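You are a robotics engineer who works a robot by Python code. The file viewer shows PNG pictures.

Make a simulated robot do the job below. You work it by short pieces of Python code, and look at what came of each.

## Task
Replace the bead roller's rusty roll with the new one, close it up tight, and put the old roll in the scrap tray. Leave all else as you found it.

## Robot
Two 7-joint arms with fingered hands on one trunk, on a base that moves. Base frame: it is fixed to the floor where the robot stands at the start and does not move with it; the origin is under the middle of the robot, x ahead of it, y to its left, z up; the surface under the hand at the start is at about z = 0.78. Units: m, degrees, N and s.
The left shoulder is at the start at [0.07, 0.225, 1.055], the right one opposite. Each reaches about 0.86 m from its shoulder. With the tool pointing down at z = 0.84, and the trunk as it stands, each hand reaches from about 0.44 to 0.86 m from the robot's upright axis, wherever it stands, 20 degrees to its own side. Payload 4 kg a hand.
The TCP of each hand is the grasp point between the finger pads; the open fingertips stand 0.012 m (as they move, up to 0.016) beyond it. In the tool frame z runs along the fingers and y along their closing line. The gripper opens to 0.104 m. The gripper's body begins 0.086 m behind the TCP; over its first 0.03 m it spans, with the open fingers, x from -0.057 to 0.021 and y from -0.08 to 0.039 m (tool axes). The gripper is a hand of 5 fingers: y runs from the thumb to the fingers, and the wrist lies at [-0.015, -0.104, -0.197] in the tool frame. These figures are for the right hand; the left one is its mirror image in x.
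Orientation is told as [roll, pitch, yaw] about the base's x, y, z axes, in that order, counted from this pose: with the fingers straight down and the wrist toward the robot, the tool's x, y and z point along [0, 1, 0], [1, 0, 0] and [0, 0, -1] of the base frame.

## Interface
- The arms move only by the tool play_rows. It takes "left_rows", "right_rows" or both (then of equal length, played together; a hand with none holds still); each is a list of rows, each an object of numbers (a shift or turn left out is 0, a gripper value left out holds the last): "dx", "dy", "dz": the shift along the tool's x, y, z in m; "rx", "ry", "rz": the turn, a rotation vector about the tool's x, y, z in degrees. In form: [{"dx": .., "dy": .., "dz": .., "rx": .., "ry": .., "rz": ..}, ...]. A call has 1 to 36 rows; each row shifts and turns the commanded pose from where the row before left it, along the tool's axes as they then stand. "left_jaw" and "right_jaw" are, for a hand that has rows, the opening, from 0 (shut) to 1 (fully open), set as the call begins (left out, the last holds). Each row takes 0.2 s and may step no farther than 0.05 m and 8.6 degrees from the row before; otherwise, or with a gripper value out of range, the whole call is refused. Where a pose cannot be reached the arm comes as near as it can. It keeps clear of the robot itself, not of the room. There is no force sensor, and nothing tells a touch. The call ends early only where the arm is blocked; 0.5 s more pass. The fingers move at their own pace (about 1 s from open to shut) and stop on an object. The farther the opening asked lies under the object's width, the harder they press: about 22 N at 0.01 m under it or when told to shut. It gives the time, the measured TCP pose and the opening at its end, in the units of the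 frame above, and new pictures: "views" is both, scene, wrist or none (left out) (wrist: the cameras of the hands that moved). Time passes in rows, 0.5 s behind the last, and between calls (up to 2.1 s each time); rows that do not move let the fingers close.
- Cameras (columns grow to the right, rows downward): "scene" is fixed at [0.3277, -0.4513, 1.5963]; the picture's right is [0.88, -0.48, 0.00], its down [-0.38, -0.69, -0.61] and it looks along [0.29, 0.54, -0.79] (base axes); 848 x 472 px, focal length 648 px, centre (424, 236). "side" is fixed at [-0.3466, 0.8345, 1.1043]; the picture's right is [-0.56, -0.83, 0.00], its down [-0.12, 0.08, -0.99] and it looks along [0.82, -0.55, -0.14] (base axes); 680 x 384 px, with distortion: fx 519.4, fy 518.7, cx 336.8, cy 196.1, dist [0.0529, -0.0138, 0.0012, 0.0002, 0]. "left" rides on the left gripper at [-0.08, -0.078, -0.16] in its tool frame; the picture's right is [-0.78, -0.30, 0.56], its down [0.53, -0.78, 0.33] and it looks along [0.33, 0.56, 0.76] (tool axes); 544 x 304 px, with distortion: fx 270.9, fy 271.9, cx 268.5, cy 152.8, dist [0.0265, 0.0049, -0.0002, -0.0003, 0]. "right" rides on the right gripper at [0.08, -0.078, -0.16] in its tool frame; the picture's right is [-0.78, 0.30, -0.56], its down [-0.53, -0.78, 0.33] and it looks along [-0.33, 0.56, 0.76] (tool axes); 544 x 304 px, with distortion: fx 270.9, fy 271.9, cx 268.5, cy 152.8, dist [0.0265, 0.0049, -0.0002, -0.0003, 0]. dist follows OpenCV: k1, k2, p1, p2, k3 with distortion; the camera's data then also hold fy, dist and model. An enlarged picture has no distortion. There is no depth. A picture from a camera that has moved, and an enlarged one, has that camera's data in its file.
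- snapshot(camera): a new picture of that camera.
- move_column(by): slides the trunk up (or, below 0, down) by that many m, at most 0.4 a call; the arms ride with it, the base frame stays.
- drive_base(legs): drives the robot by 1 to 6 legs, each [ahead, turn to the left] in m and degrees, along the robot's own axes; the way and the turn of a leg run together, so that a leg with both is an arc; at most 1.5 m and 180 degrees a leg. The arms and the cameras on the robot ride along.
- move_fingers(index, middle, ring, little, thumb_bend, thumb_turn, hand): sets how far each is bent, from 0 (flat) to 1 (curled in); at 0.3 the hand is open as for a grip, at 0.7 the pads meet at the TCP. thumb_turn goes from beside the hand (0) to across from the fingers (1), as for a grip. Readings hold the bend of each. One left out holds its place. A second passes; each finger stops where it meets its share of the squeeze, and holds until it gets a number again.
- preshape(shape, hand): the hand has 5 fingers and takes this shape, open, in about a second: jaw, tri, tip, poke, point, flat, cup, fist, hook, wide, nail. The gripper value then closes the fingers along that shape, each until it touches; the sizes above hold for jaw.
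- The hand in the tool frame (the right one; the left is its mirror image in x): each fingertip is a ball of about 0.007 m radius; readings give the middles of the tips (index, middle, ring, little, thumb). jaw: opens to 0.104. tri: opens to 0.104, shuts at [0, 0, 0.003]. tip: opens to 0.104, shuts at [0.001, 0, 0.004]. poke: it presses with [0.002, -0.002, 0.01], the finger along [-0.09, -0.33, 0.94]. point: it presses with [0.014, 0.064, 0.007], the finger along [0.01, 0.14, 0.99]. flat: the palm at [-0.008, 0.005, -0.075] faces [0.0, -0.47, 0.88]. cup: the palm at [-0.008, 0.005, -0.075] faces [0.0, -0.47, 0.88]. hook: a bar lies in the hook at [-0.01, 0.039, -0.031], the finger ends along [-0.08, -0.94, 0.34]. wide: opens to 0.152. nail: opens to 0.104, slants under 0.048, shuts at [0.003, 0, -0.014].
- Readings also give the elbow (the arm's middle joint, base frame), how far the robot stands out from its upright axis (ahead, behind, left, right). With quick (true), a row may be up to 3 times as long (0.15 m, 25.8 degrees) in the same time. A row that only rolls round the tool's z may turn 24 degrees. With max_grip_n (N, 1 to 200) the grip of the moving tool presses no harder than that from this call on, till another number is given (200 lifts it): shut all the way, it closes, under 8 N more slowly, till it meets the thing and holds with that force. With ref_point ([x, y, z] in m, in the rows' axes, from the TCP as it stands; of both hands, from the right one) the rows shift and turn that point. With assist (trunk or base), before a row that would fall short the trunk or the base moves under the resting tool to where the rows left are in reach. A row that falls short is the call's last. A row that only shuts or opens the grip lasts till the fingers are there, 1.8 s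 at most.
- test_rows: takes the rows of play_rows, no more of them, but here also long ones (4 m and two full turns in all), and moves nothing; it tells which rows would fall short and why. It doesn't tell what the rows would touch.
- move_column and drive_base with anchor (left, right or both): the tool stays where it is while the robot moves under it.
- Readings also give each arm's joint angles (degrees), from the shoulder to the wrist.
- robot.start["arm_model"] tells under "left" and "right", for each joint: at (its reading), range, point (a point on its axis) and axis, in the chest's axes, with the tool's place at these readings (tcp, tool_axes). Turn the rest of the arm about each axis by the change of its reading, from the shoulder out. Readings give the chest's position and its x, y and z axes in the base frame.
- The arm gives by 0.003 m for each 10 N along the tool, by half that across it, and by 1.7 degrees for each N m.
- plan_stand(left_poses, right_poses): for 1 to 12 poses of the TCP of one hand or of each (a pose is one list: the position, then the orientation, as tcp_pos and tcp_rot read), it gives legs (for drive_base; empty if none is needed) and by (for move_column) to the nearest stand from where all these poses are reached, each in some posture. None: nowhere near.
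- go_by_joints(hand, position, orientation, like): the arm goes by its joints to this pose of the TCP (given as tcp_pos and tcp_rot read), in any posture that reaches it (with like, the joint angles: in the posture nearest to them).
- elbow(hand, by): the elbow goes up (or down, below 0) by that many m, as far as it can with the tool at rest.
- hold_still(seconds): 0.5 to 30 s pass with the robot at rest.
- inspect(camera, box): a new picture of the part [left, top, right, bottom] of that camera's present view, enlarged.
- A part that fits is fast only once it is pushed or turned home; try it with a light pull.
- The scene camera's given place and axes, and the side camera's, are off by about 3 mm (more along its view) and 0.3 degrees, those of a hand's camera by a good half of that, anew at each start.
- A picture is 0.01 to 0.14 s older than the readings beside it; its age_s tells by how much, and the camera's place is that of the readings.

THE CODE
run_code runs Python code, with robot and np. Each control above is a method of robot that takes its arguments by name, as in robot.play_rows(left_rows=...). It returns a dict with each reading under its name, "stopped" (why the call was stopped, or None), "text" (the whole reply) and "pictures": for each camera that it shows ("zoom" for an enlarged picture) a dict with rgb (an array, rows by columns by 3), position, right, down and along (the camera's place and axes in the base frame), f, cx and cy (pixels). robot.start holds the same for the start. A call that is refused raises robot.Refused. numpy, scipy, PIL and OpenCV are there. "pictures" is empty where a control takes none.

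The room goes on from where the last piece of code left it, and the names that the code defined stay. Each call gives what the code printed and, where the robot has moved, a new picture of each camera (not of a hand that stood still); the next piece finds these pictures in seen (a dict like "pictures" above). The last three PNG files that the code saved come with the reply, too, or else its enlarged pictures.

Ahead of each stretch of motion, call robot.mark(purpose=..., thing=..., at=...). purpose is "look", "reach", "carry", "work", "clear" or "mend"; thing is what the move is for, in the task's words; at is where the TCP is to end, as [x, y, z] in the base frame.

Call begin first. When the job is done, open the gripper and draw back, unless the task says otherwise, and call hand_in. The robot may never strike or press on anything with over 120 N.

Request:
begin()

```text
The code runs in /workdir/runs/start0.
time: 0.0
left_tcp_pos: [0.5291, 0.1628, 0.9685]
left_tcp_rot: [0.1, 0.1, 0.0]
left_opening: 0.1038
left_shape: jaw
left_bend: [0.3, 0.3, 0.3, 0.3, 0.3, 0.97]
left_fingertips: [[-0.0057, 0.0573, 0.0033], [0.0114, 0.0591, 0.0043], [0.0274, 0.0599, 0.0008], [0.0423, 0.0572, -0.0194], [-0.0002, -0.059, 0.0017]]
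left_joint angles: [66.2, 31.3, -37.3, 115.7, 46.5, -115.2, 49.8]
left_elbow: [0.3394, 0.3845, 0.9515]
right_tcp_pos: [0.4669, -0.2139, 0.9513]
right_tcp_rot: [0.0, 0.0, 0.0]
right_opening: 0.1034
right_shape: jaw
right_bend: [0.3, 0.3, 0.3, 0.3, 0.3, 0.97]
right_fingertips: [[0.0058, 0.0576, 0.0037], [-0.0113, 0.0599, 0.0049], [-0.0288, 0.0593, 0.0002], [-0.0431, 0.057, -0.019], [-0.0006, -0.0593, 0.002]]
right_joint angles: [58.1, 43.9, -29.9, 130.1, 54.8, -115.1, 52.8]
right_elbow: [0.2875, -0.4484, 0.9393]
trunk travel left (down, up): [-0.55, 0.39]
robot x, y, heading: [-0.0027, -0.0018, -0.1]
stands out: [0.605, 0.27, 0.463, 0.524]
chest position: [-0.0006, 0.0002, 1.0555]
chest axes: [[1.0, 0.0, -0.0002], [0.0, 1.0, 0.0], [0.0002, 0.0, 1.0]]
at 0 s; pictures: scene, right, left, side
```

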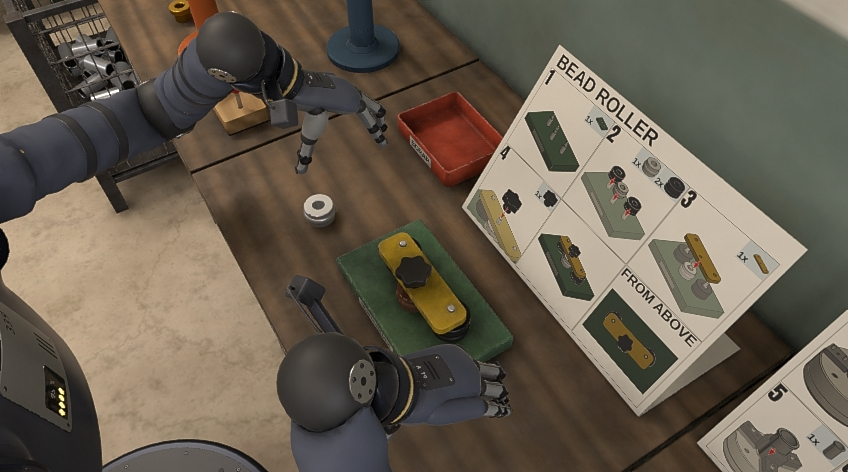

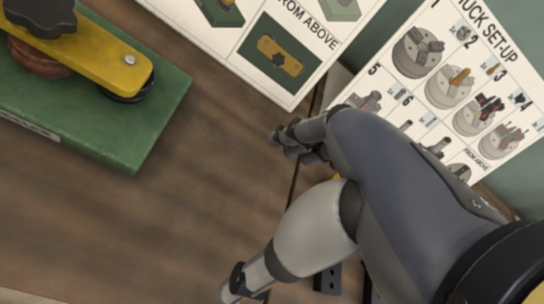

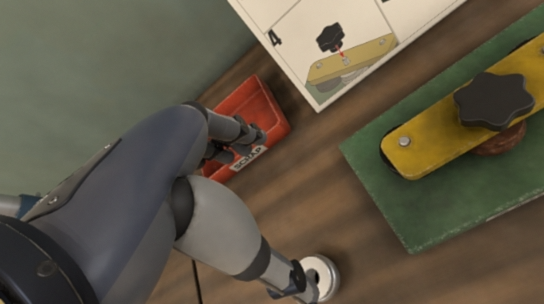

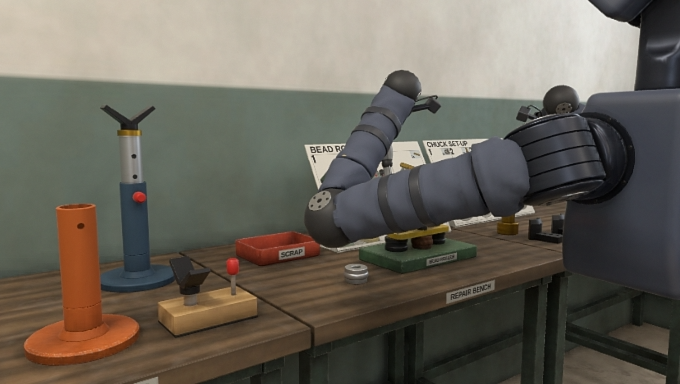

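```python
from PIL import Image
def save(p,name):
    Image.fromarray(p['rgb']).save(name)
r=robot.inspect(camera='scene',box=[455,35,815,420]); save(r['pictures']['zoom'],'a.png'); print(r['pictures']['zoom']['rgb'].shape)
r=robot.inspect(camera='scene',box=[325,205,525,370]); save(r['pictures']['zoom'],'b.png')
r=robot.inspect(camera='side',box=[335,205,485,290]); save(r['pictures']['zoom'],'c.png')
print(r['text'])
print(robot.start.keys())
print(robot.start['arm_model'])
```

```text
(472, 848, 3)
4.53 times; it has an f, cx and cy of its own
dict_keys(['stopped', 'text', 'time', 'left_tcp_pos', 'left_tcp_rot', 'left_opening', 'left_shape', 'left_bend', 'left_fingertips', 'left_joint angles', 'left_elbow', 'right_tcp_pos', 'right_tcp_rot', 'right_opening', 'right_shape', 'right_bend', 'right_fingertips', 'right_joint angles', 'right_elbow', 'trunk travel left (down, up)', 'robot x, y, heading', 'stands out', 'chest position', 'chest axes', 'pictures', 'arm_model'])
{'left': {'at': [66.16, 31.33, -37.27, 115.7, 46.49, -115.17, 49.83], 'range': [[-66.0, 170.0], [-23.0, 147.0], [-147.0, 147.0], [2.0, 144.0], [-164.0, 164.0], [-115.0, 115.0], [-172.0, 172.0]], 'point': [[0.0698, 0.155, 0.0001], [0.0698, 0.225, 0.0001], [0.1472, 0.2765, -0.0341], [0.3399, 0.3863, -0.1018], [0.3801, 0.3225, -0.0343], [0.4244, 0.1767, 0.1114], [0.4575, 0.1768, 0.0675]], 'axis': [[0.0, -1.0, 0.0], [0.404, 0.0, 0.9148], [-0.7814, -0.52, 0.3451], [0.1339, -0.6797, -0.7211], [-0.2104, 0.6916, -0.6909], [-0.6102, -0.6451, -0.4599], [-0.6018, -0.0001, 0.7986]], 'slides': [False, False, False, False, False, False, False], 'tcp': [0.5289, 0.1618, -0.0858], 'tool_axes': [[0.0, 1.0, 0.0001], [1.0, 0.0, 0.0], [0.0, 0.0001, -1.0]]}, 'right': {'at': [58.07, 43.87, -29.94, 130.09, 54.81, -115.13, 52.85],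 'range': [[-66.0, 170.0], [-23.0, 147.0], [-147.0, 147.0], [2.0, 144.0], [-164.0, 164.0], [-115.0, 115.0], [-172.0, 172.0]], 'point': [[0.0698, -0.155, 0.0001], [0.0698, -0.225, 0.0001], [0.1304, -0.2936, -0.0376], [0.2868, -0.4465, -0.1146], [0.3238, -0.3809, -0.0471], [0.3619, -0.2288, 0.0938], [0.395, -0.2288, 0.0499]], 'axis': [[0.0, -1.0, 0.0], [-0.5287, 0.0, -0.8488], [0.6119, -0.6931, -0.3811], [-0.2459, -0.6247, 0.7412], [0.181, 0.7216, 0.6682], [0.6365, -0.6039, 0.4797], [0.6019, 0.0, -0.7986]], 'slides': [False, False, False, False, False, False, False], 'tcp': [0.4664, -0.2138, -0.1034], 'tool_axes': [[0.0, 1.0, 0.0], [1.0, 0.0, 0.0001], [0.0001, 0.0, -1.0]]}}
at 0 s; pictures: a.png, b.png, c.png
```

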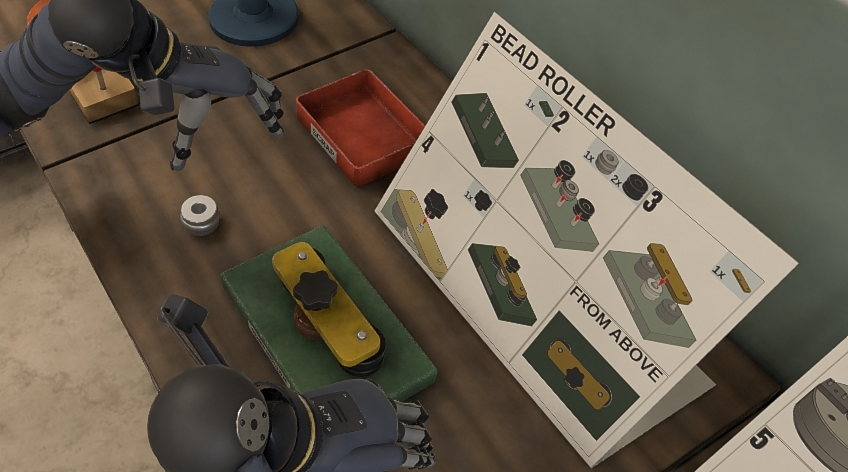

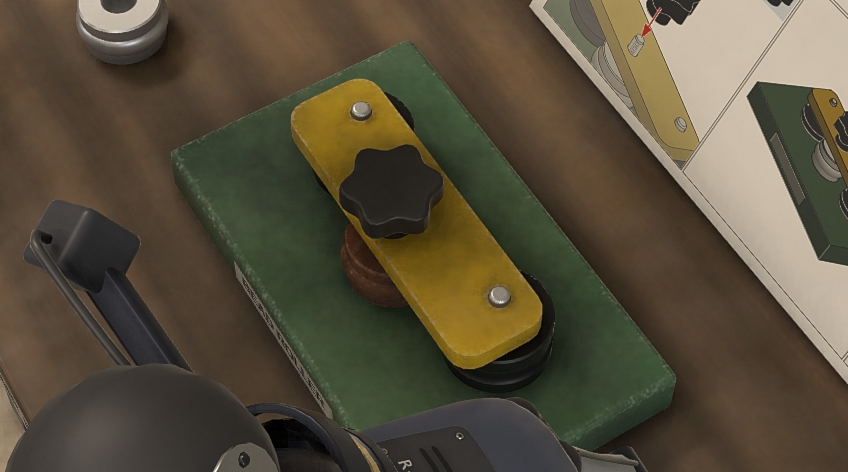

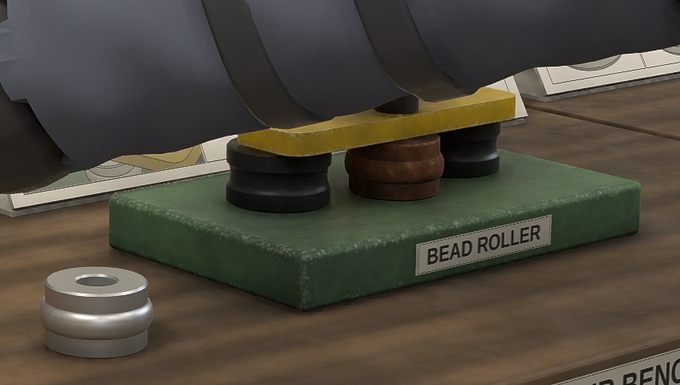

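```python
Z={}
def zoom(cam,box,name):
    r=robot.inspect(camera=cam,box=box); p=r['pictures']['zoom']; save(p,name+'.png'); Z[name]=p; print(name,p['rgb'].shape,p['f'],p['cx'],p['cy']); return p
zoom('scene',[520,90,700,250],'m1')
zoom('scene',[460,150,620,310],'m2')
zoom('scene',[570,210,780,400],'m3')
```

```text
m1 (472, 848, 3) 1912.8 -124.7 430.7
m2 (472, 848, 3) 1912.8 81.8 253.7
m3 (472, 848, 3) 1610.8 -199.5 64.6
at 0 s; pictures: m1.png, m2.png, m3.png
```

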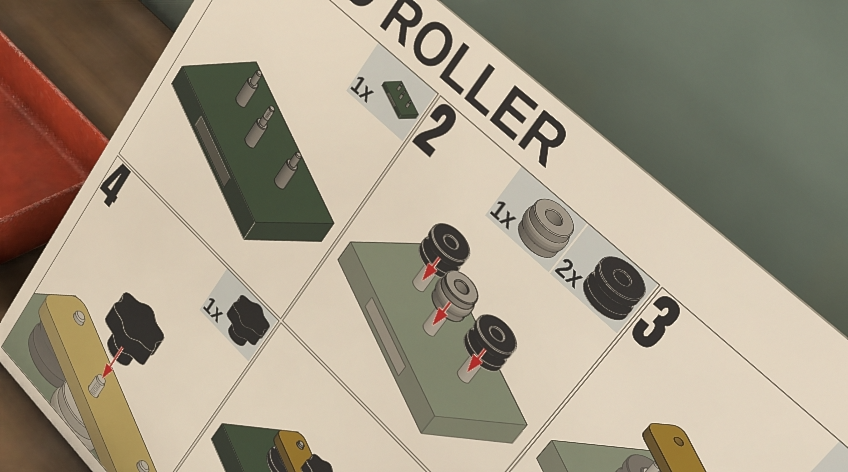

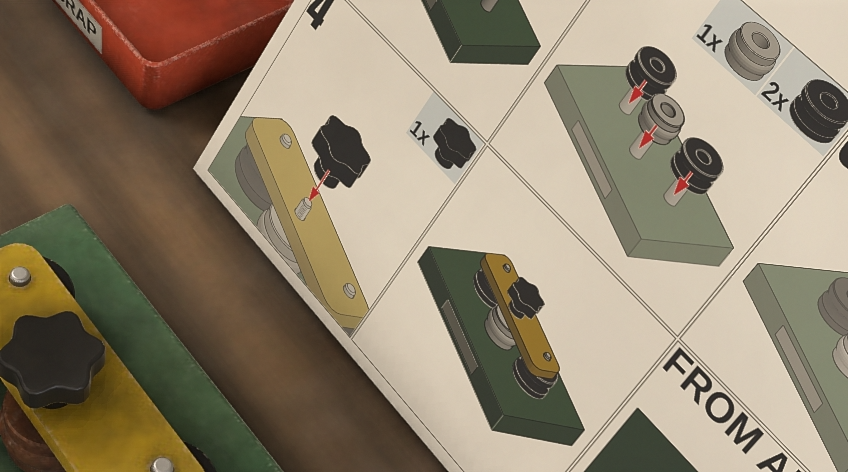

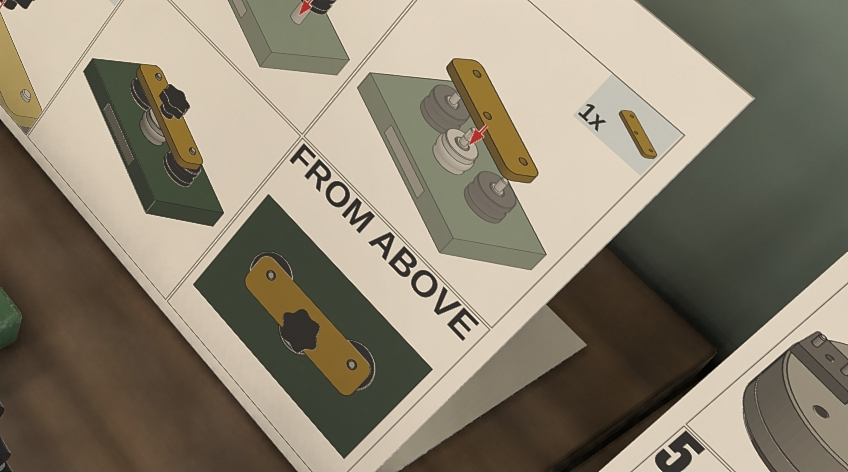

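```python
zoom('scene',[350,225,490,350],'s1')
zoom('left',[364,20,544,200],'l1')
zoom('right',[0,0,200,130],'r1')
for k in ['s1','l1','r1']:
    p=Z[k]; print({kk:vv for kk,vv in p.items() if kk!='rgb'})
```

```text
s1 (472, 848, 3) 2448.4 439.1 41.5
l1 (307, 544, 3) 467.9 78.1 226.1
r1 (307, 544, 3) 647.6 644.6 359.8
{'position': array([ 0.3277, -0.4513,  1.5963]), 'right': array([ 0.8781, -0.4785,  0.    ]), 'down': array([-0.3782, -0.6941, -0.6125]), 'along': array([ 0.2931,  0.5379, -0.7904]), 'f': 2448.4, 'cx': 439.1, 'cy': 41.5, 'age_s': 0.081}
{'position': array([0.4521, 0.0813, 1.1292]), 'right': array([-0.2958, -0.7763, -0.5567]), 'down': array([-0.7757,  0.5353, -0.3343]), 'along': array([ 0.5574,  0.3329, -0.7606]), 'f': 467.9, 'cx': 78.1, 'cy': 226.1, 'age_s': 0.039}
{'position': array([ 0.3905, -0.1333,  1.111 ]), 'right': array([ 0.2976, -0.7758,  0.5563]), 'down': array([-0.7761, -0.536 , -0.3322]), 'along': array([ 0.5559, -0.3329, -0.7617]), 'f': 647.6, 'cx': 644.6, 'cy': 359.8, 'age_s': 0.04}
at 0 s; pictures: s1.png, l1.png, r1.png
```

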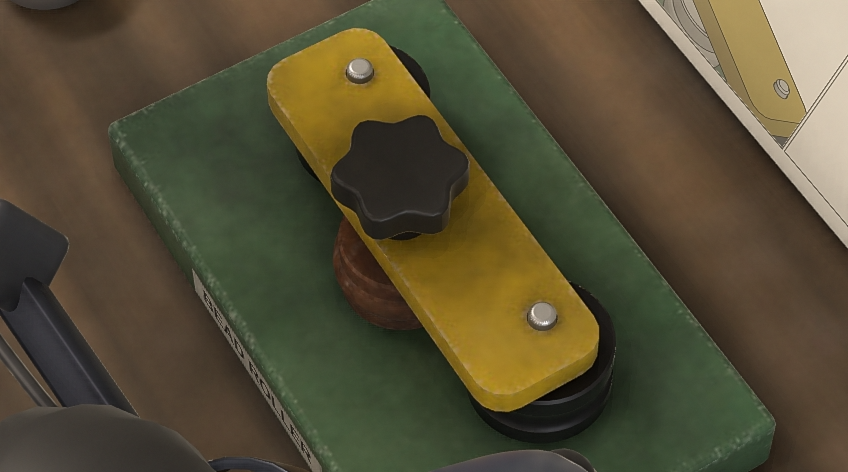

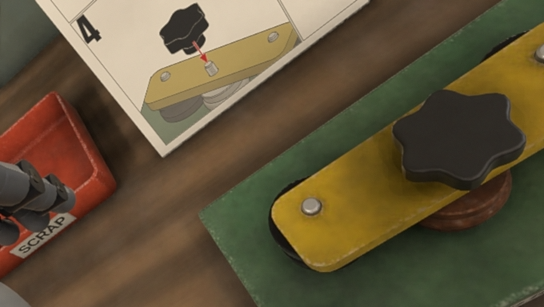

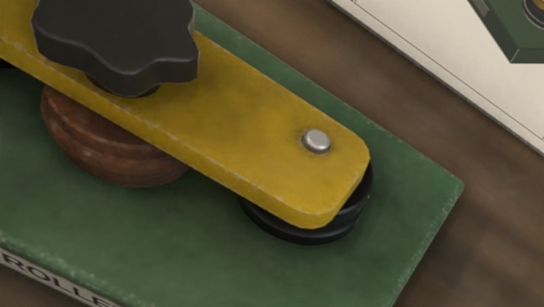

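```python
import cv2
from scipy.spatial.transform import Rotation as Rot
from scipy.optimize import least_squares
def ray(p,u,v):
    f=p['f']; fy=p.get('fy',f)
    x=(u-p['cx'])/f; y=(v-p['cy'])/fy
    if p.get('dist') is not None:
        K=np.array([[f,0,p['cx']],[0,fy,p['cy']],[0,0,1]])
        x,y=cv2.undistortPoints(np.array([[[u,v]]],float),K,np.array(p['dist'],float))[0,0]
    d=np.array(p['along'])+x*np.array(p['right'])+y*np.array(p['down'])
    return np.array(p['position'],float),d/np.linalg.norm(d)
def proj(p,X):
    X=np.atleast_2d(X)-np.array(p['position'])
    c=np.stack([X@np.array(p['right']),X@np.array(p['down']),X@np.array(p['along'])],1)
    f=p['f']; fy=p.get('fy',f)
    if p.get('dist') is not None:
        K=np.array([[f,0,p['cx']],[0,fy,p['cy']],[0,0,1]])
        return cv2.projectPoints(c,np.zeros(3),np.zeros(3),K,np.array(p['dist'],float))[0][:,0]
    return np.stack([p['cx']+f*c[:,0]/c[:,2],p['cy']+fy*c[:,1]/c[:,2]],1)
def onz(p,u,v,z):
    o,d=ray(p,u,v); return o+d*(z-o[2])/d[2]
def tri(obs):
    A=np.zeros((3,3));b=np.zeros(3);R=[]
    for p,u,v in obs:
        o,d=ray(p,u,v);M=np.eye(3)-np.outer(d,d);A+=M;b+=M@o;R.append((o,M))
    X=np.linalg.solve(A,b)
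    return X.round(4),[round(float(np.linalg.norm(M@(X-o)))*1000,1) for o,M in R]
np.set_printoptions(precision=4,suppress=True)
print('pinL',tri([(Z['s1'],360,68),(Z['l1'],311,205)]))
print('pinR',tri([(Z['s1'],543,313),(Z['r1'],317,139)]))
zoom('side',[335,215,485,290],'c1')
zoom('side',[375,205,475,262],'c2')
zoom('left',[440,55,544,160],'l2')
```

```text
pinL (array([0.5726, 0.06  , 0.8502]), [0.9, 0.9])
pinR (array([ 0.5805, -0.0652,  0.8461]), [1.0, 1.0])
c1 (385, 680, 3) 2365.0 8.1 -63.9
c2 (385, 680, 3) 3506.3 -253.5 -59.8
l2 (307, 544, 3) 807.0 -259.5 285.8
at 0 s; pictures: c1.png, c2.png, l2.png
```

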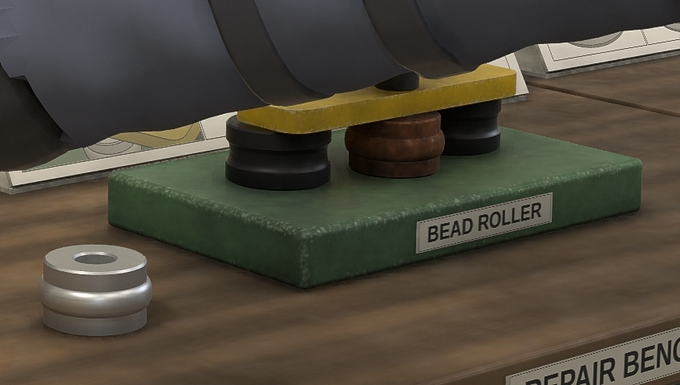

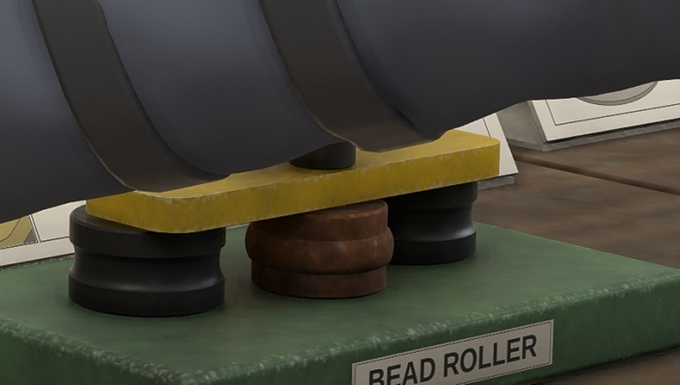

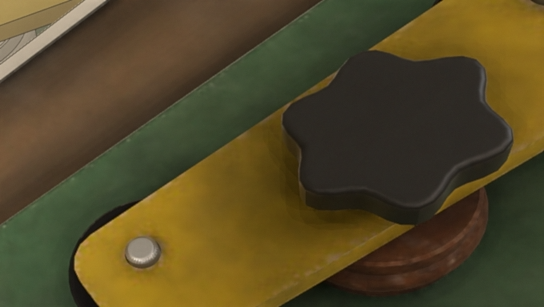

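```python
zoom('scene',[290,175,350,240],'s2')
zoom('scene',[385,80,515,195],'s3')
zoom('scene',[375,228,455,300],'s4')
S=robot.start['pictures']
print({k:{kk:vv for kk,vv in p.items() if kk!='rgb'} for k,p in S.items()})
print('FL',tri([(Z['s1'],110,126),(Z['c1'],303,232),(S['left'],411,252)]))
print('BL',tri([(Z['c1'],109,171),(Z['l1'],199,215)]))
print('BR',tri([(Z['s1'],775,422),(Z['r1'],463,184)]))
```

```text
s2 (472, 848, 3) 4708.4 1179.2 443.0
s3 (472, 848, 3) 2661.3 317.3 640.3
s4 (472, 848, 3) 4250.7 483.0 52.4
{'scene': {'position': array([ 0.3277, -0.4513,  1.5963]), 'right': array([ 0.8781, -0.4785,  0.    ]), 'down': array([-0.3782, -0.6941, -0.6125]), 'along': array([ 0.2931,  0.5379, -0.7904]), 'f': 648.4, 'cx': 424.0, 'cy': 236.0, 'age_s': 0.081}, 'right': {'position': array([ 0.3905, -0.1333,  1.111 ]), 'right': array([ 0.2976, -0.7758,  0.5563]), 'down': array([-0.7761, -0.536 , -0.3322]), 'along': array([ 0.5559, -0.3329, -0.7617]), 'f': 270.9, 'cx': 268.5, 'cy': 152.8, 'fy': 271.9, 'dist': array([ 0.0265,  0.0049, -0.0002, -0.0003,  0.    ]), 'model': 'radial', 'age_s': 0.04}, 'left': {'position': array([0.4521, 0.0813, 1.1292]), 'right': array([-0.2958, -0.7763, -0.5567]), 'down': array([-0.7757,  0.5353, -0.3343]), 'along': array([ 0.5574,  0.3329, -0.7606]), 'f': 270.9, 'cx': 268.5, 'cy': 152.8, 'fy': 271.9, 'dist': array([ 0.0265,  0.0049, -0.0002, -0.0003,  0.    ]), 'model': 'radial', 'age_s': 0.039}, 'side': {'position': array([-0.3466,  0.8345,  1.1043]), 'right': array([-0.5567, -0.8307,  0.    ]), 'down': array([-0.1189,  0.0797, -0.9897]), 'along': array([ 0.8222, -0.551 , -0.1432]), 'f': 519.4, 'cx': 336.8, 'cy': 196.1, 'fy': 518.7, 'dist': array([ 0.0529, -0.0138,  0.0012,  0.0002,  0.    ]), 'model': 'radial', 'age_s': 0.072}}
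FL (array([0.4848, 0.1126, 0.8048]), [0.9, 3.4, 2.9])
BL (array([0.6283, 0.1216, 0.8073]), [3.7, 3.7])
BR (array([ 0.6479, -0.1224,  0.7983]), [0.7, 0.7])
at 0 s; pictures: s2.png, s3.png, s4.png
```

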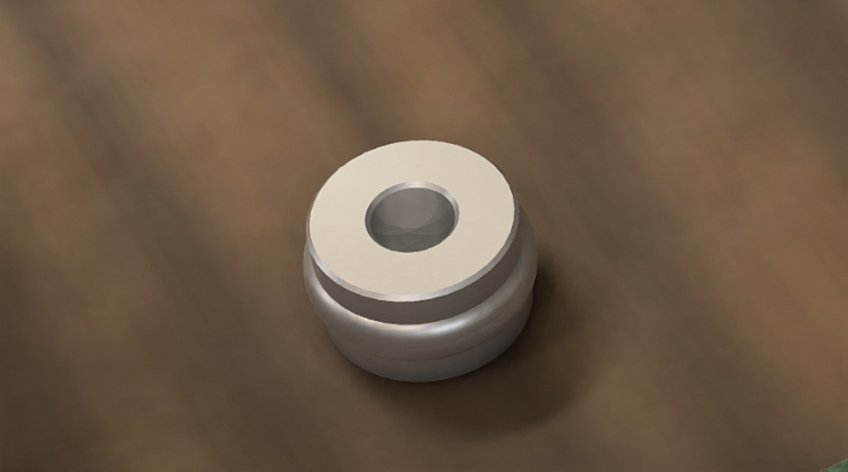

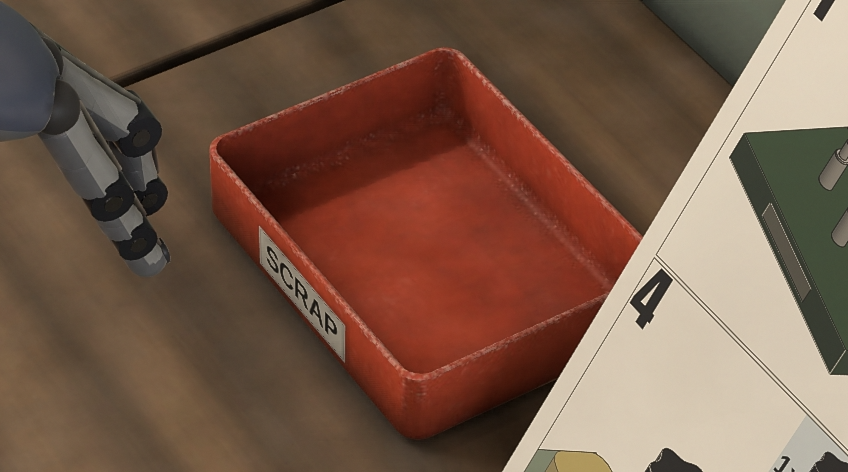

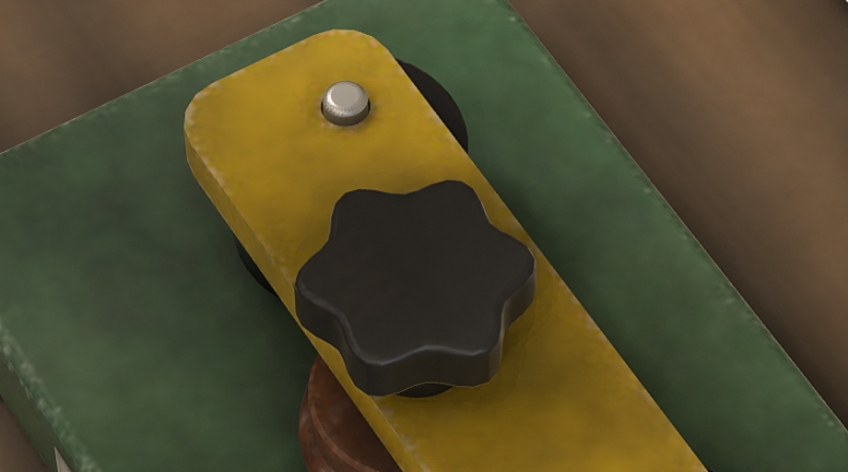

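```python
a=[(345,194),(465,185),(533,259),(492,346),(368,362),(298,283)]
b=[(308,190),(284,115),(360,53),(477,61),(511,137),(425,203)]
P=[]
for (u,v),(u2,v2) in zip(a,b):
    X,e=tri([(Z['s4'],u,v),(Z['l2'],u2,v2)]);P.append(X);print(X,e)
P=np.array(P);c=P.mean(0);print(c,np.linalg.norm((P-c)[:,:2],axis=1),np.degrees(np.arctan2((P-c)[:,1],(P-c)[:,0])))
print('pinL',tri([(Z['s4'],345,96),(Z['l2'],142,248)]))
print('roll top',tri([(Z['s2'],412,217),(Z['c1'],95,259)]))
for z in (0.805,0.81):
  print([onz(Z['s2'],u,v,z) for u,v in [(412,217),(306,224),(518,208),(365,219),(459,214)]])
print('tray',[onz(Z['s3'],u,v,0.815) for u,v in [(210,143),(447,44),(413,380),(610,293)]])
print('tray bottom', onz(Z['s3'],417,440,0.78))
print('manual corners', [onz(S['scene'],u,v,0.78) for u,v in [(463,207),(639,414),(739,346)]])
zoom('side',[225,215,335,277],'c3')
zoom('left',[260,230,380,304],'l3')
zoom('side',[330,250,400,290],'c4')
```

```text
[0.5514 0.0188 0.8778] [0.4, 0.4]
[0.5751 0.0095 0.877 ] [0.7, 0.7]
[ 0.5782 -0.0146  0.8785] [1.0, 1.0]
[ 0.5592 -0.0303  0.8792] [0.0, 0.0]
[ 0.5361 -0.0216  0.8794] [0.8, 0.8]
[0.532  0.0021 0.8797] [0.4, 0.4]
[ 0.5553 -0.006   0.8786] [0.0251 0.0251 0.0244 0.0246 0.0248 0.0247] [  99.0062   38.1316  -20.5743  -80.9527 -140.9847  160.8194]
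pinL (array([0.5725, 0.0599, 0.8514]), [1.0, 1.0])
roll top (array([0.5009, 0.2209, 0.8057]), [2.1, 2.1])
[array([0.5026, 0.2237, 0.805 ]), array([0.4812, 0.233 , 0.805 ]), array([0.5242, 0.2149, 0.805 ]), array([0.4932, 0.2282, 0.805 ]), array([0.512 , 0.2196, 0.805 ])]
[array([0.5015, 0.2195, 0.81  ]), array([0.4803, 0.2287, 0.81  ]), array([0.5229, 0.2107, 0.81  ]), array([0.4922, 0.2239, 0.81  ]), array([0.5109, 0.2153, 0.81  ])]
tray [array([0.7072, 0.3427, 0.815 ]), array([0.8309, 0.3503, 0.815 ]), array([0.7145, 0.1782, 0.815 ]), array([0.8105, 0.182 , 0.815 ])]
tray bottom [0.7164 0.1763 0.78  ]
manual corners [array([0.7159, 0.1266, 0.78  ]), array([ 0.7368, -0.2906,  0.78  ]), array([ 0.926, -0.28 ,  0.78 ])]
c3 (385, 680, 3) 3219.9 691.0 -116.7
l3 (307, 544, 3) 1140.3 56.5 -322.0
c4 (385, 680, 3) 5011.2 68.4 -520.1
at 0 s; pictures: c3.png, l3.png, c4.png
```

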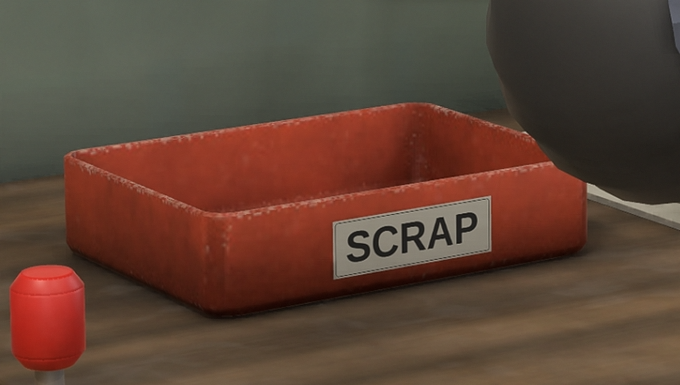

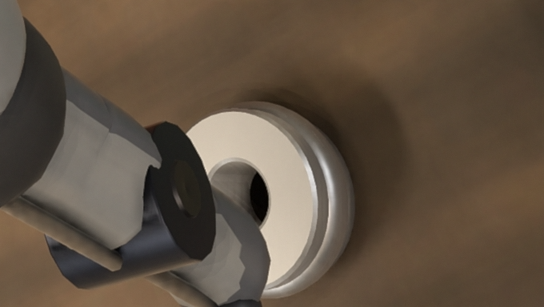

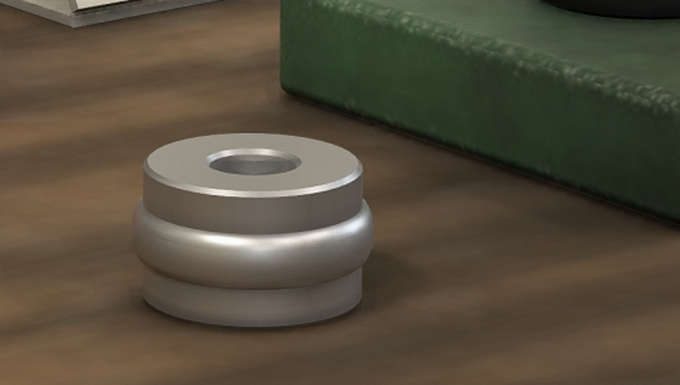

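```python
R0=np.array([[0,1,0],[1,0,0],[0,0,-1.]]).T
def RM(rpy): return Rot.from_euler('xyz',rpy,degrees=True).as_matrix()@R0
def RPY(R): return Rot.from_matrix(R@R0.T).as_euler('xyz',degrees=True)
def mkrows(start,poses):
    p,R=start; rows=[]
    for q,Q in poses:
        d=R.T@(np.array(q)-p); r=Rot.from_matrix(R.T@Q).as_rotvec(degrees=True)
        rows.append(dict(dx=float(d[0]),dy=float(d[1]),dz=float(d[2]),rx=float(r[0]),ry=float(r[1]),rz=float(r[2])))
        p,R=np.array(q,float),Q
    return rows
st=robot.start
CMD={h:(np.array(st[h+'_tcp_pos'],float),RM([0,0,0])) for h in ('left','right')}
K=np.array([0.5553,-0.006,0.872])
for sgn in (1,-1):
    poses=[(K+[0,0,0.06],RM([0,0,30])),(K,RM([0,0,30]))]+[(K,RM([0,0,30+sgn*15*i])) for i in range(1,13)]
    r=robot.test_rows(right_rows=mkrows(CMD['right'],poses)); print(r['text'])
```

```text
right hand would fall short: row 13, 14 (row 13: joint 3, 5, 6 at its end (1 is at the shoulder); short by 0.002 m and 4.0 degrees; the last pose is in reach with the trunk moved by 0.05 m; with assist the robot looks for a place from which the rows are in reach)
right fingertips at the last pose, as now bent (base frame): [[0.508, -0.04, 0.869], [0.498, -0.026, 0.868], [0.49, -0.011, 0.872], [0.484, 0.003, 0.891], [0.606, 0.024, 0.87]]
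right hand would fall short: row 14 (row 14: joint 6, 7 at its end (1 is at the shoulder); short by 0.001 m and 15.0 degrees; the last pose is in reach with the trunk moved by 0.05 m; with assist the robot looks for a place from which the rows are in reach)
right fingertips at the last pose, as now bent (base frame): [[0.508, -0.04, 0.869], [0.498, -0.026, 0.868], [0.49, -0.011, 0.872], [0.484, 0.003, 0.891], [0.606, 0.024, 0.87]]
at 0 s; pictures: scene, side
```

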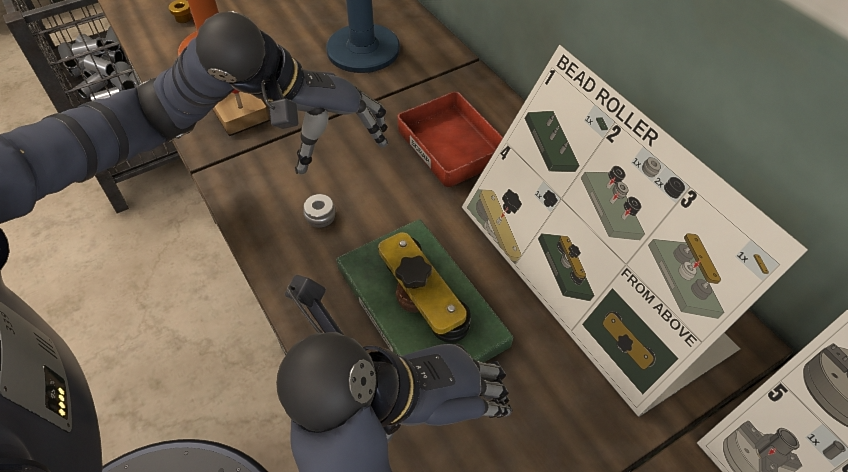

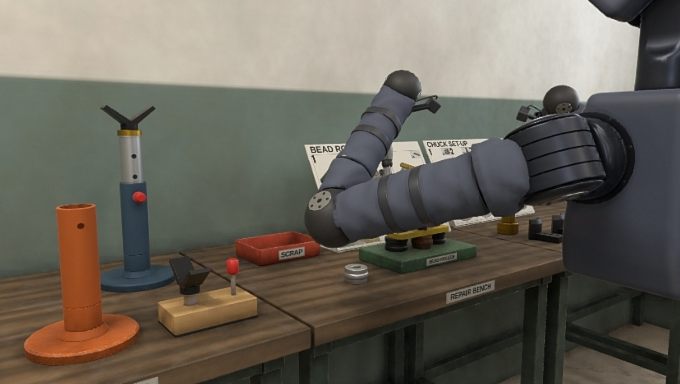

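```python
AM=robot.start['arm_model']
def fk(h,q):
    m=AM[h]; R=np.eye(3); t=np.zeros(3); pts=[]
    for i in range(7):
        a=np.array(m['axis'][i]);a=a/np.linalg.norm(a);p=np.array(m['point'][i])
        pts.append(R@p+t)
        Ri=Rot.from_rotvec(a*np.radians(q[i]-m['at'][i])).as_matrix()
        t=R@(p-Ri@p)+t; R=R@Ri
    return R@np.array(m['tcp'])+t, R@np.array(m['tool_axes']).T, pts
def ik(h,p,R,q0,cz,w=1e-4):
    lo,hi=np.array(AM[h]['range']).T
    def f(q):
        P,Q,_=fk(h,q)
        return np.r_[(P+[0,0,cz]-p)*10,Rot.from_matrix(Q@R.T).as_rotvec(),w*(q-q0)]
    s=least_squares(f,np.clip(q0,lo+.01,hi-.01),bounds=(lo,hi))
    return s.x,np.linalg.norm(s.fun[:6])
for dz in (0,0.1,0.2):
    q=np.array(AM['right']['at']);print('dz',dz)
    for yaw in range(-20,200,30):
        q,e=ik('right',K,RM([0,0,yaw]),q,1.0555+dz)
        print(yaw,q.round(0),round(e,3),(fk('right',q)[2][3]+[0,0,1.0555+dz]).round(2))
print('edge',[onz(S['scene'],u,v,0.78) for u,v in [(190,172),(280,350)]])
zt=0.846
print('back edge',[onz(Z['s1'],u,v,zt) for u,v in [(385,42),(430,100),(500,191),(590,309)]])
print('front edge',[onz(Z['s1'],u,v,zt) for u,v in [(273,96),(320,165),(400,278),(470,378)]])
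print('ends',[onz(Z['s1'],u,v,zt) for u,v in [(290,55),(340,33),(520,392),(580,361)]])
print('r1 back',[onz(Z['r1'],u,v,zt) for u,v in [(200,34),(350,128)]], 'front',[onz(Z['r1'],u,v,zt) for u,v in [(0,41),(295,209)]])
```

```text
dz 0
-20 [  69.    9.  -63.   98.   29. -115.   81.] 0.0 [ 0.38 -0.26  0.94]
10 [ 67.  18. -60. 103.  39. -97.  56.] 0.0 [ 0.37 -0.31  0.94]
40 [ 66.  22. -56. 101.  54. -83.  24.] 0.0 [ 0.36 -0.34  0.94]
70 [ 65.  21. -51.  91.  73. -81. -13.] 0.0 [ 0.36 -0.33  0.94]
100 [ 68.  15. -49.  75.  87. -92. -48.] 0.0 [ 0.37 -0.3   0.95]
130 [  74.    6.  -51.   56.   93. -107.  -80.] 0.0 [ 0.39 -0.25  0.98]
160 [  86.   -2.  -73.   36.  108. -115. -114.] 0.0 [ 0.4  -0.19  1.04]
190 [ 102.  -17. -147.   23.  163. -115. -159.] 0.013 [ 0.38 -0.12  1.1 ]
dz 0.1
-20 [  55.    9.  -63.   96.   16. -107.   79.] 0.0 [ 0.34 -0.26  0.97]
10 [ 55.  18. -63. 101.  27. -88.  55.] 0.0 [ 0.34 -0.31  0.98]
40 [ 56.  24. -61.  99.  46. -72.  23.] 0.0 [ 0.33 -0.34  0.99]
70 [ 57.  23. -57.  89.  69. -71. -18.] 0.0 [ 0.34 -0.34  0.99]
100 [ 60.  16. -54.  73.  85. -83. -55.] 0.0 [ 0.35 -0.3   1.01]
130 [ 67.   7. -56.  53.  90. -99. -88.] 0.0 [ 0.38 -0.25  1.04]
160 [  74.   -5.  -62.   31.   88. -112. -121.] 0.0 [ 0.39 -0.18  1.08]
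190 [  84.  -19. -117.    9.  126. -115. -161.] 0.01 [ 0.37 -0.1   1.11]
dz 0.2
-20 [ 46.   9. -66.  88.   8. -95.  81.] 0.0 [ 0.31 -0.26  1.03]
10 [ 48.  19. -69.  94.  20. -75.  58.] 0.0 [ 0.31 -0.31  1.05]
40 [ 52.  25. -71.  91.  42. -57.  24.] 0.0 [ 0.32 -0.35  1.07]
70 [ 53.  23. -66.  81.  70. -56. -24.] 0.0 [ 0.32 -0.34  1.08]
100 [ 56.  16. -63.  64.  87. -72. -65.] 0.0 [ 0.34 -0.3   1.08]
130 [ 63.   4. -64.  42.  91. -89. -99.] 0.0 [ 0.37 -0.23  1.11]
160 [  71.  -14.  -70.    7.   87. -102. -139.] 0.029 [ 0.37 -0.12  1.16]
190 [  72.  -19.  -79.    7.   81. -106. -163.] 0.095 [ 0.36 -0.1   1.16]
edge [array([0.3428, 0.42  , 0.78  ]), array([0.3564, 0.0233, 0.78  ])]
back edge [array([0.5874, 0.0691, 0.846 ]), array([0.5894, 0.0362, 0.846 ]), array([ 0.5922, -0.013 ,  0.846 ]), array([ 0.5954, -0.0727,  0.846 ])]
front edge [array([0.5378, 0.0665, 0.846 ]), array([0.539 , 0.0294, 0.846 ]), array([ 0.5419, -0.0287,  0.846 ]), array([ 0.5441, -0.0769,  0.846 ])]
ends [array([0.5522, 0.0811, 0.846 ]), array([0.5741, 0.0814, 0.846 ]), array([ 0.5567, -0.0901,  0.846 ]), array([ 0.5814, -0.0894,  0.846 ])]
r1 back [array([ 0.5919, -0.0059,  0.846 ]), array([ 0.5971, -0.0706,  0.846 ])] front [array([0.5381, 0.0285, 0.846 ]), array([ 0.5455, -0.0766,  0.846 ])]
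at 0 s; pictures: none, as the robot has not moved
```

```python
LAST={}
def seg(a,b,n,ease=True):
    (p,R),(q,Q)=a,b
    rv=Rot.from_matrix(Q@R.T).as_rotvec(); out=[]
    for i in range(1,n+1):
        s=i/n
        if ease: s=0.5*s+0.5*(1-np.cos(np.pi*s))/2
        out.append((np.array(p)+(np.array(q)-p)*s,Rot.from_rotvec(rv*s).as_matrix()@R))
    return out
def P_(p,yaw,roll=0,pitch=0): return (np.array(p,float),RM([roll,pitch,yaw]))
def show(r,hands=('left','right')):
    print('t',r['time'],'stopped',r['stopped'])
    for h in hands:
        if h+'_tcp_pos' in r:
            print(h,r[h+'_tcp_pos'],r[h+'_tcp_rot'],'open',r[h+'_opening'],'err mm',((np.array(r[h+'_tcp_pos'])-CMD[h][0])*1000).round(1),'q',r[h+'_joint angles'],'elb',r[h+'_elbow'])
            print('   tips',r[h+'_fingertips'],r[h+'_bend'])
def play(left=None,right=None,quiet=False,**kw):
    n=max(len(left or []),len(right or []))
    args={}
    for h,ps in (('left',left),('right',right)):
        if ps:
            ps=list(ps)+[ps[-1]]*(n-len(ps))
            args[h+'_rows']=mkrows(CMD[h],ps)
    r=robot.play_rows(**args,**kw)
    for h,ps in (('left',left),('right',right)):
        if ps: CMD[h]=ps[-1]
    LAST['r']=r
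    if not quiet: show(r,[h for h,ps in (('left',left),('right',right)) if ps])
    if r['stopped'] or 'short' in r['text']: print(r['text'])
    return r
robot.mark(purpose='reach',thing='star knob of the bead roller',at=[0.5553,-0.006,0.872])
r=robot.move_column(by=0.1,anchor='both'); show(r); print(r['chest position'])
r=robot.preshape(shape='tri',hand='right'); show(r,['right'])
L=seg(CMD['left'],P_([0.52,0.25,0.96],-60),10)
Rr=seg(CMD['right'],P_([0.5553,-0.006,0.915],9),12)
print(robot.test_rows(left_rows=mkrows(CMD['left'],L+L[-1:]*2),right_rows=mkrows(CMD['right'],Rr))['text'])
```

```text
t 2.1 stopped None
left [0.5296, 0.1624, 0.9674] [0.1, 0.1, 0.0] open 0.1038 err mm [ 0.5 -0.4 -1.1] q [52.8, 35.7, -41.9, 119.3, 38.1, -103.4, 51.2] elb [0.2985, 0.4072, 1.0006]
   tips [[-0.0057, 0.0573, 0.0033], [0.0114, 0.0591, 0.0043], [0.0274, 0.0599, 0.0008], [0.0423, 0.0572, -0.0194], [-0.0002, -0.059, 0.0017]] [0.3, 0.3, 0.3, 0.3, 0.3, 0.97]
right [0.4673, -0.2148, 0.9512] [0.0, 0.0, 0.0] open 0.1034 err mm [ 0.4 -0.9 -0.1] q [41.4, 48.8, -34.3, 133.0, 42.5, -100.6, 52.9] elb [0.2331, -0.468, 0.9954]
   tips [[0.0058, 0.0576, 0.0037], [-0.0113, 0.0599, 0.0049], [-0.0288, 0.0593, 0.0002], [-0.0431, 0.057, -0.019], [-0.0006, -0.0593, 0.002]] [0.3, 0.3, 0.3, 0.3, 0.3, 0.97]
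[0.0002, -0.0002, 1.1544]
t 3.0 stopped None
right [0.4673, -0.215, 0.9517] [0.0, 0.0, 0.0] open 0.1021 err mm [ 0.4 -1.1  0.4] q [41.5, 48.8, -34.2, 133.0, 42.5, -100.7, 53.0] elb [0.2331, -0.468, 0.9954]
   tips [[0.0077, 0.0584, 0.0026], [-0.0083, 0.0597, 0.0038], [-0.0237, -0.0073, -0.0529], [-0.0376, -0.0092, -0.0557], [-0.0006, -0.0593, 0.002]] [0.31, 0.3, 0.93, 0.93, 0.3, 0.97]
every row is in reach
left fingertips at the last pose, as now bent (base frame): [[0.544, 0.196, 0.958], [0.559, 0.203, 0.957], [0.574, 0.211, 0.961], [0.585, 0.221, 0.98], [0.49, 0.3, 0.959]]
right fingertips at the last pose, as now bent (base frame): [[0.611, 0.011, 0.912], [0.615, -0.005, 0.911], [0.552, -0.031, 0.968], [0.552, -0.044, 0.972], [0.497, -0.015, 0.913]]
at 3 s; pictures: scene, side
```

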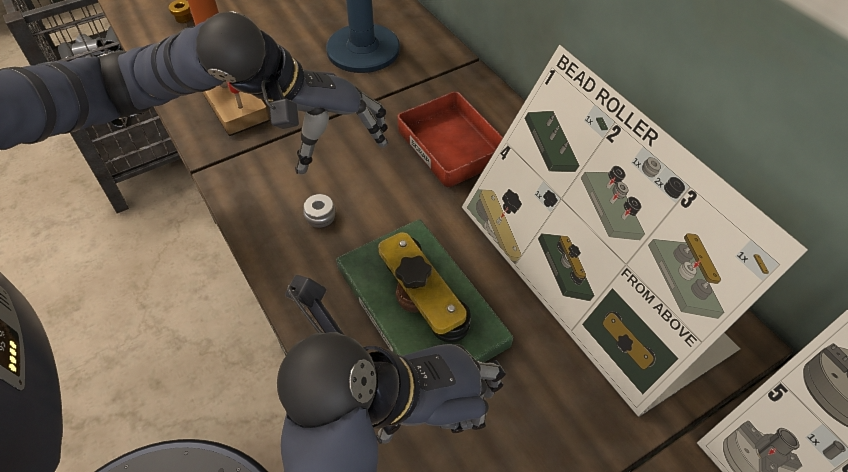

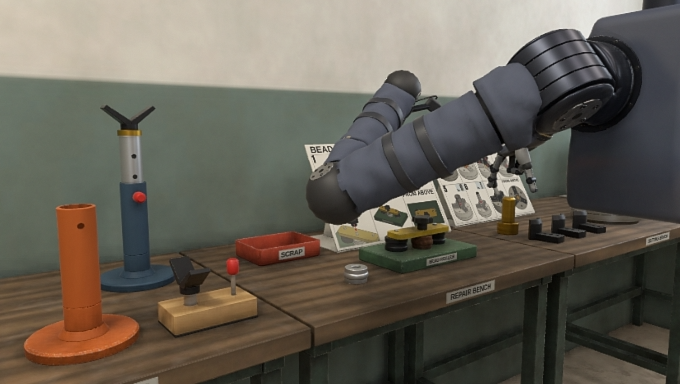

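```python
SB=[372,195,472,252]
zoom('side',SB,'side0')
r=play(left=L,right=Rr,right_jaw=0.72)
zoom('right',[200,100,380,220],'r2')
zoom('left',[220,0,420,130],'l4')
```

```text
side0 (385, 680, 3) 3506.3 -233.3 7.7
t 5.9 stopped None
left [0.5192, 0.2504, 0.9603] [0.2, -0.1, -59.9] open 0.1038 err mm [-0.8  0.4  0.3] q [46.2, 52.5, -29.2, 103.7, 85.0, -83.2, -24.7] elb [0.2339, 0.479, 1.0202]
   tips [[-0.0057, 0.0573, 0.0033], [0.0114, 0.0591, 0.0043], [0.0274, 0.0599, 0.0008], [0.0423, 0.0572, -0.0194], [-0.0002, -0.059, 0.0017]] [0.3, 0.3, 0.3, 0.3, 0.3, 0.97]
right [0.5554, -0.006, 0.9144] [-0.3, 0.0, 8.9] open 0.0776 err mm [ 0.1  0.  -0.6] q [54.7, 14.6, -55.3, 103.0, 26.1, -96.4, 51.1] elb [0.3437, -0.295, 0.9792]
   tips [[0.0086, 0.0451, 0.0047], [-0.0083, 0.0449, 0.0045], [-0.025, -0.0074, -0.0548], [-0.0358, -0.007, -0.0617], [0.0001, -0.0451, 0.0026]] [0.41, 0.41, 0.95, 0.96, 0.4, 0.99]
r2 (307, 544, 3) 697.1 217.0 135.0
l4 (307, 544, 3) 649.2 150.0 361.1
at 6 s; pictures: scene, right, left, side, side0.png, r2.png, l4.png
```

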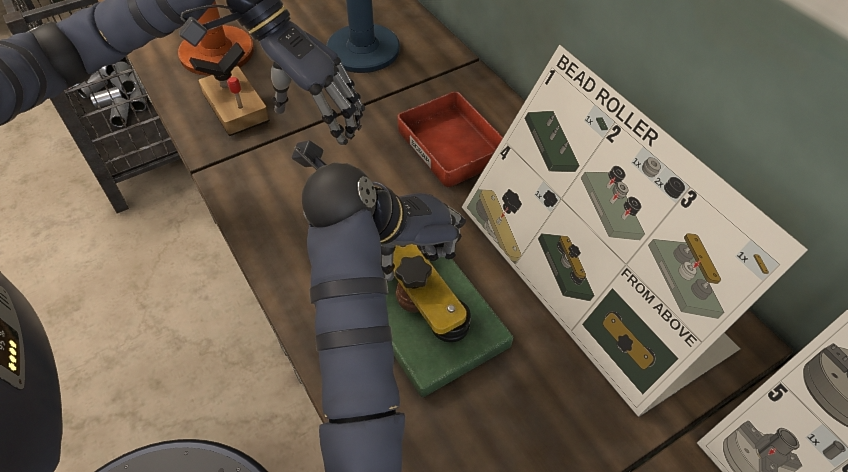

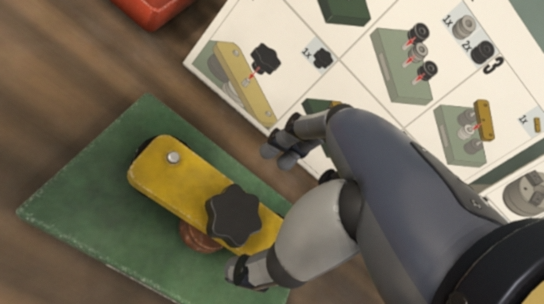

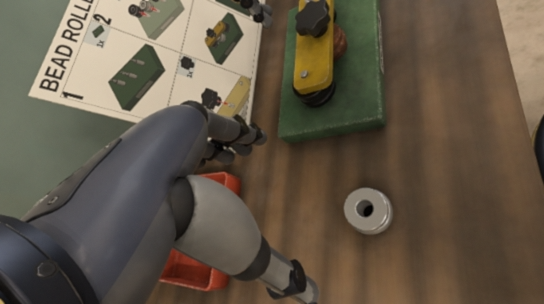

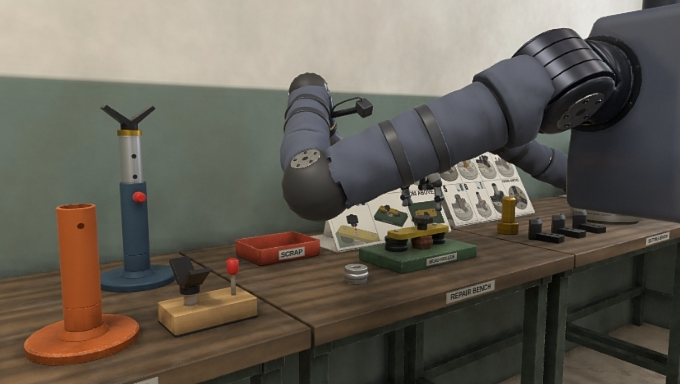

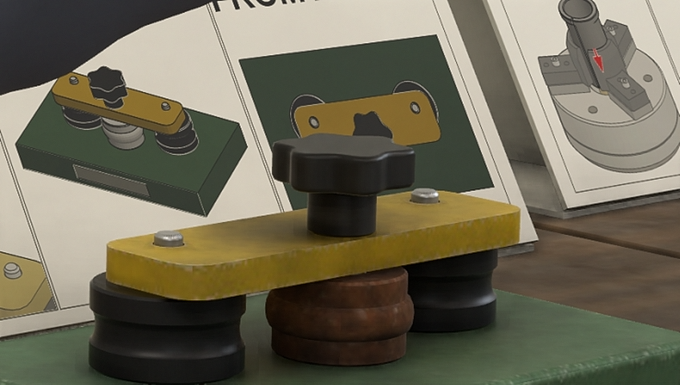

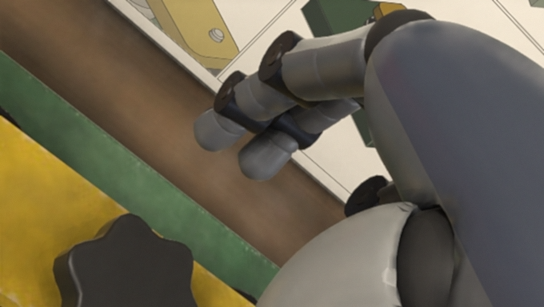

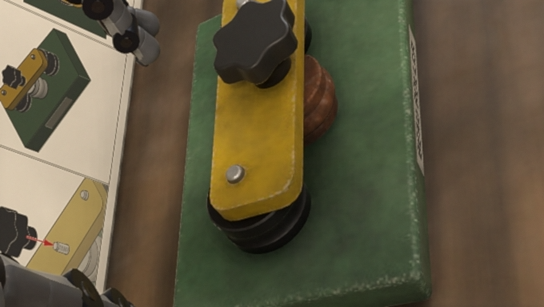

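```python
from PIL import ImageDraw
def circ(c,r,n=48,lobes=None,ang=0):
    t=np.linspace(0,2*np.pi,n+1)
    rr=r if lobes is None else r-lobes*(1-np.cos(6*(t-np.radians(ang))))/2
    return np.stack([c[0]+rr*np.cos(t),c[1]+rr*np.sin(t),np.full_like(t,c[2])],1)
def overlay(p,curves,name,scale=2):
    im=Image.fromarray(p['rgb']).resize((p['rgb'].shape[1]*scale,p['rgb'].shape[0]*scale),Image.LANCZOS); d=ImageDraw.Draw(im)
    for c in curves:
        uv=(proj(p,c)+0.5)*scale
        if len(uv)==1: d.ellipse([uv[0,0]-2,uv[0,1]-2,uv[0,0]+2,uv[0,1]+2],fill=(255,0,0))
        else: d.line([tuple(x) for x in uv],fill=(0,255,255),width=1)
    im.save(name+'.png')
kn=np.array([0.5553,-0.006,0.8786])
cur=[circ(kn,0.025,96,0.004,39.2),kn[None],circ([0.5725,0.06,0.851],0.0035),circ([0.5803,-0.065,0.851],0.0035)]
p=zoom('right',[130,135,310,265],'r3'); overlay(p,cur,'r3')
p=zoom('left',[325,180,415,240],'l5'); overlay(p,[circ([0.5015,0.2195,0.81],0.0225),circ([0.5015,0.2195,0.81],0.010),circ([0.5015,0.2195,0.78],0.0235)],'l5')
overlay(Z['side0'],cur+[circ([0.5553,-0.006,0.846],0.012),circ([0.5553,-0.006,0.804],0.0235),circ([0.5553,-0.006,0.834],0.0235)],'side0o')
```

```text
r3 (307, 544, 3) 645.6 386.3 42.1
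l5 (307, 544, 3) 1395.1 -247.5 -138.6
at 6 s; pictures: r3.png, l5.png, side0o.png
```

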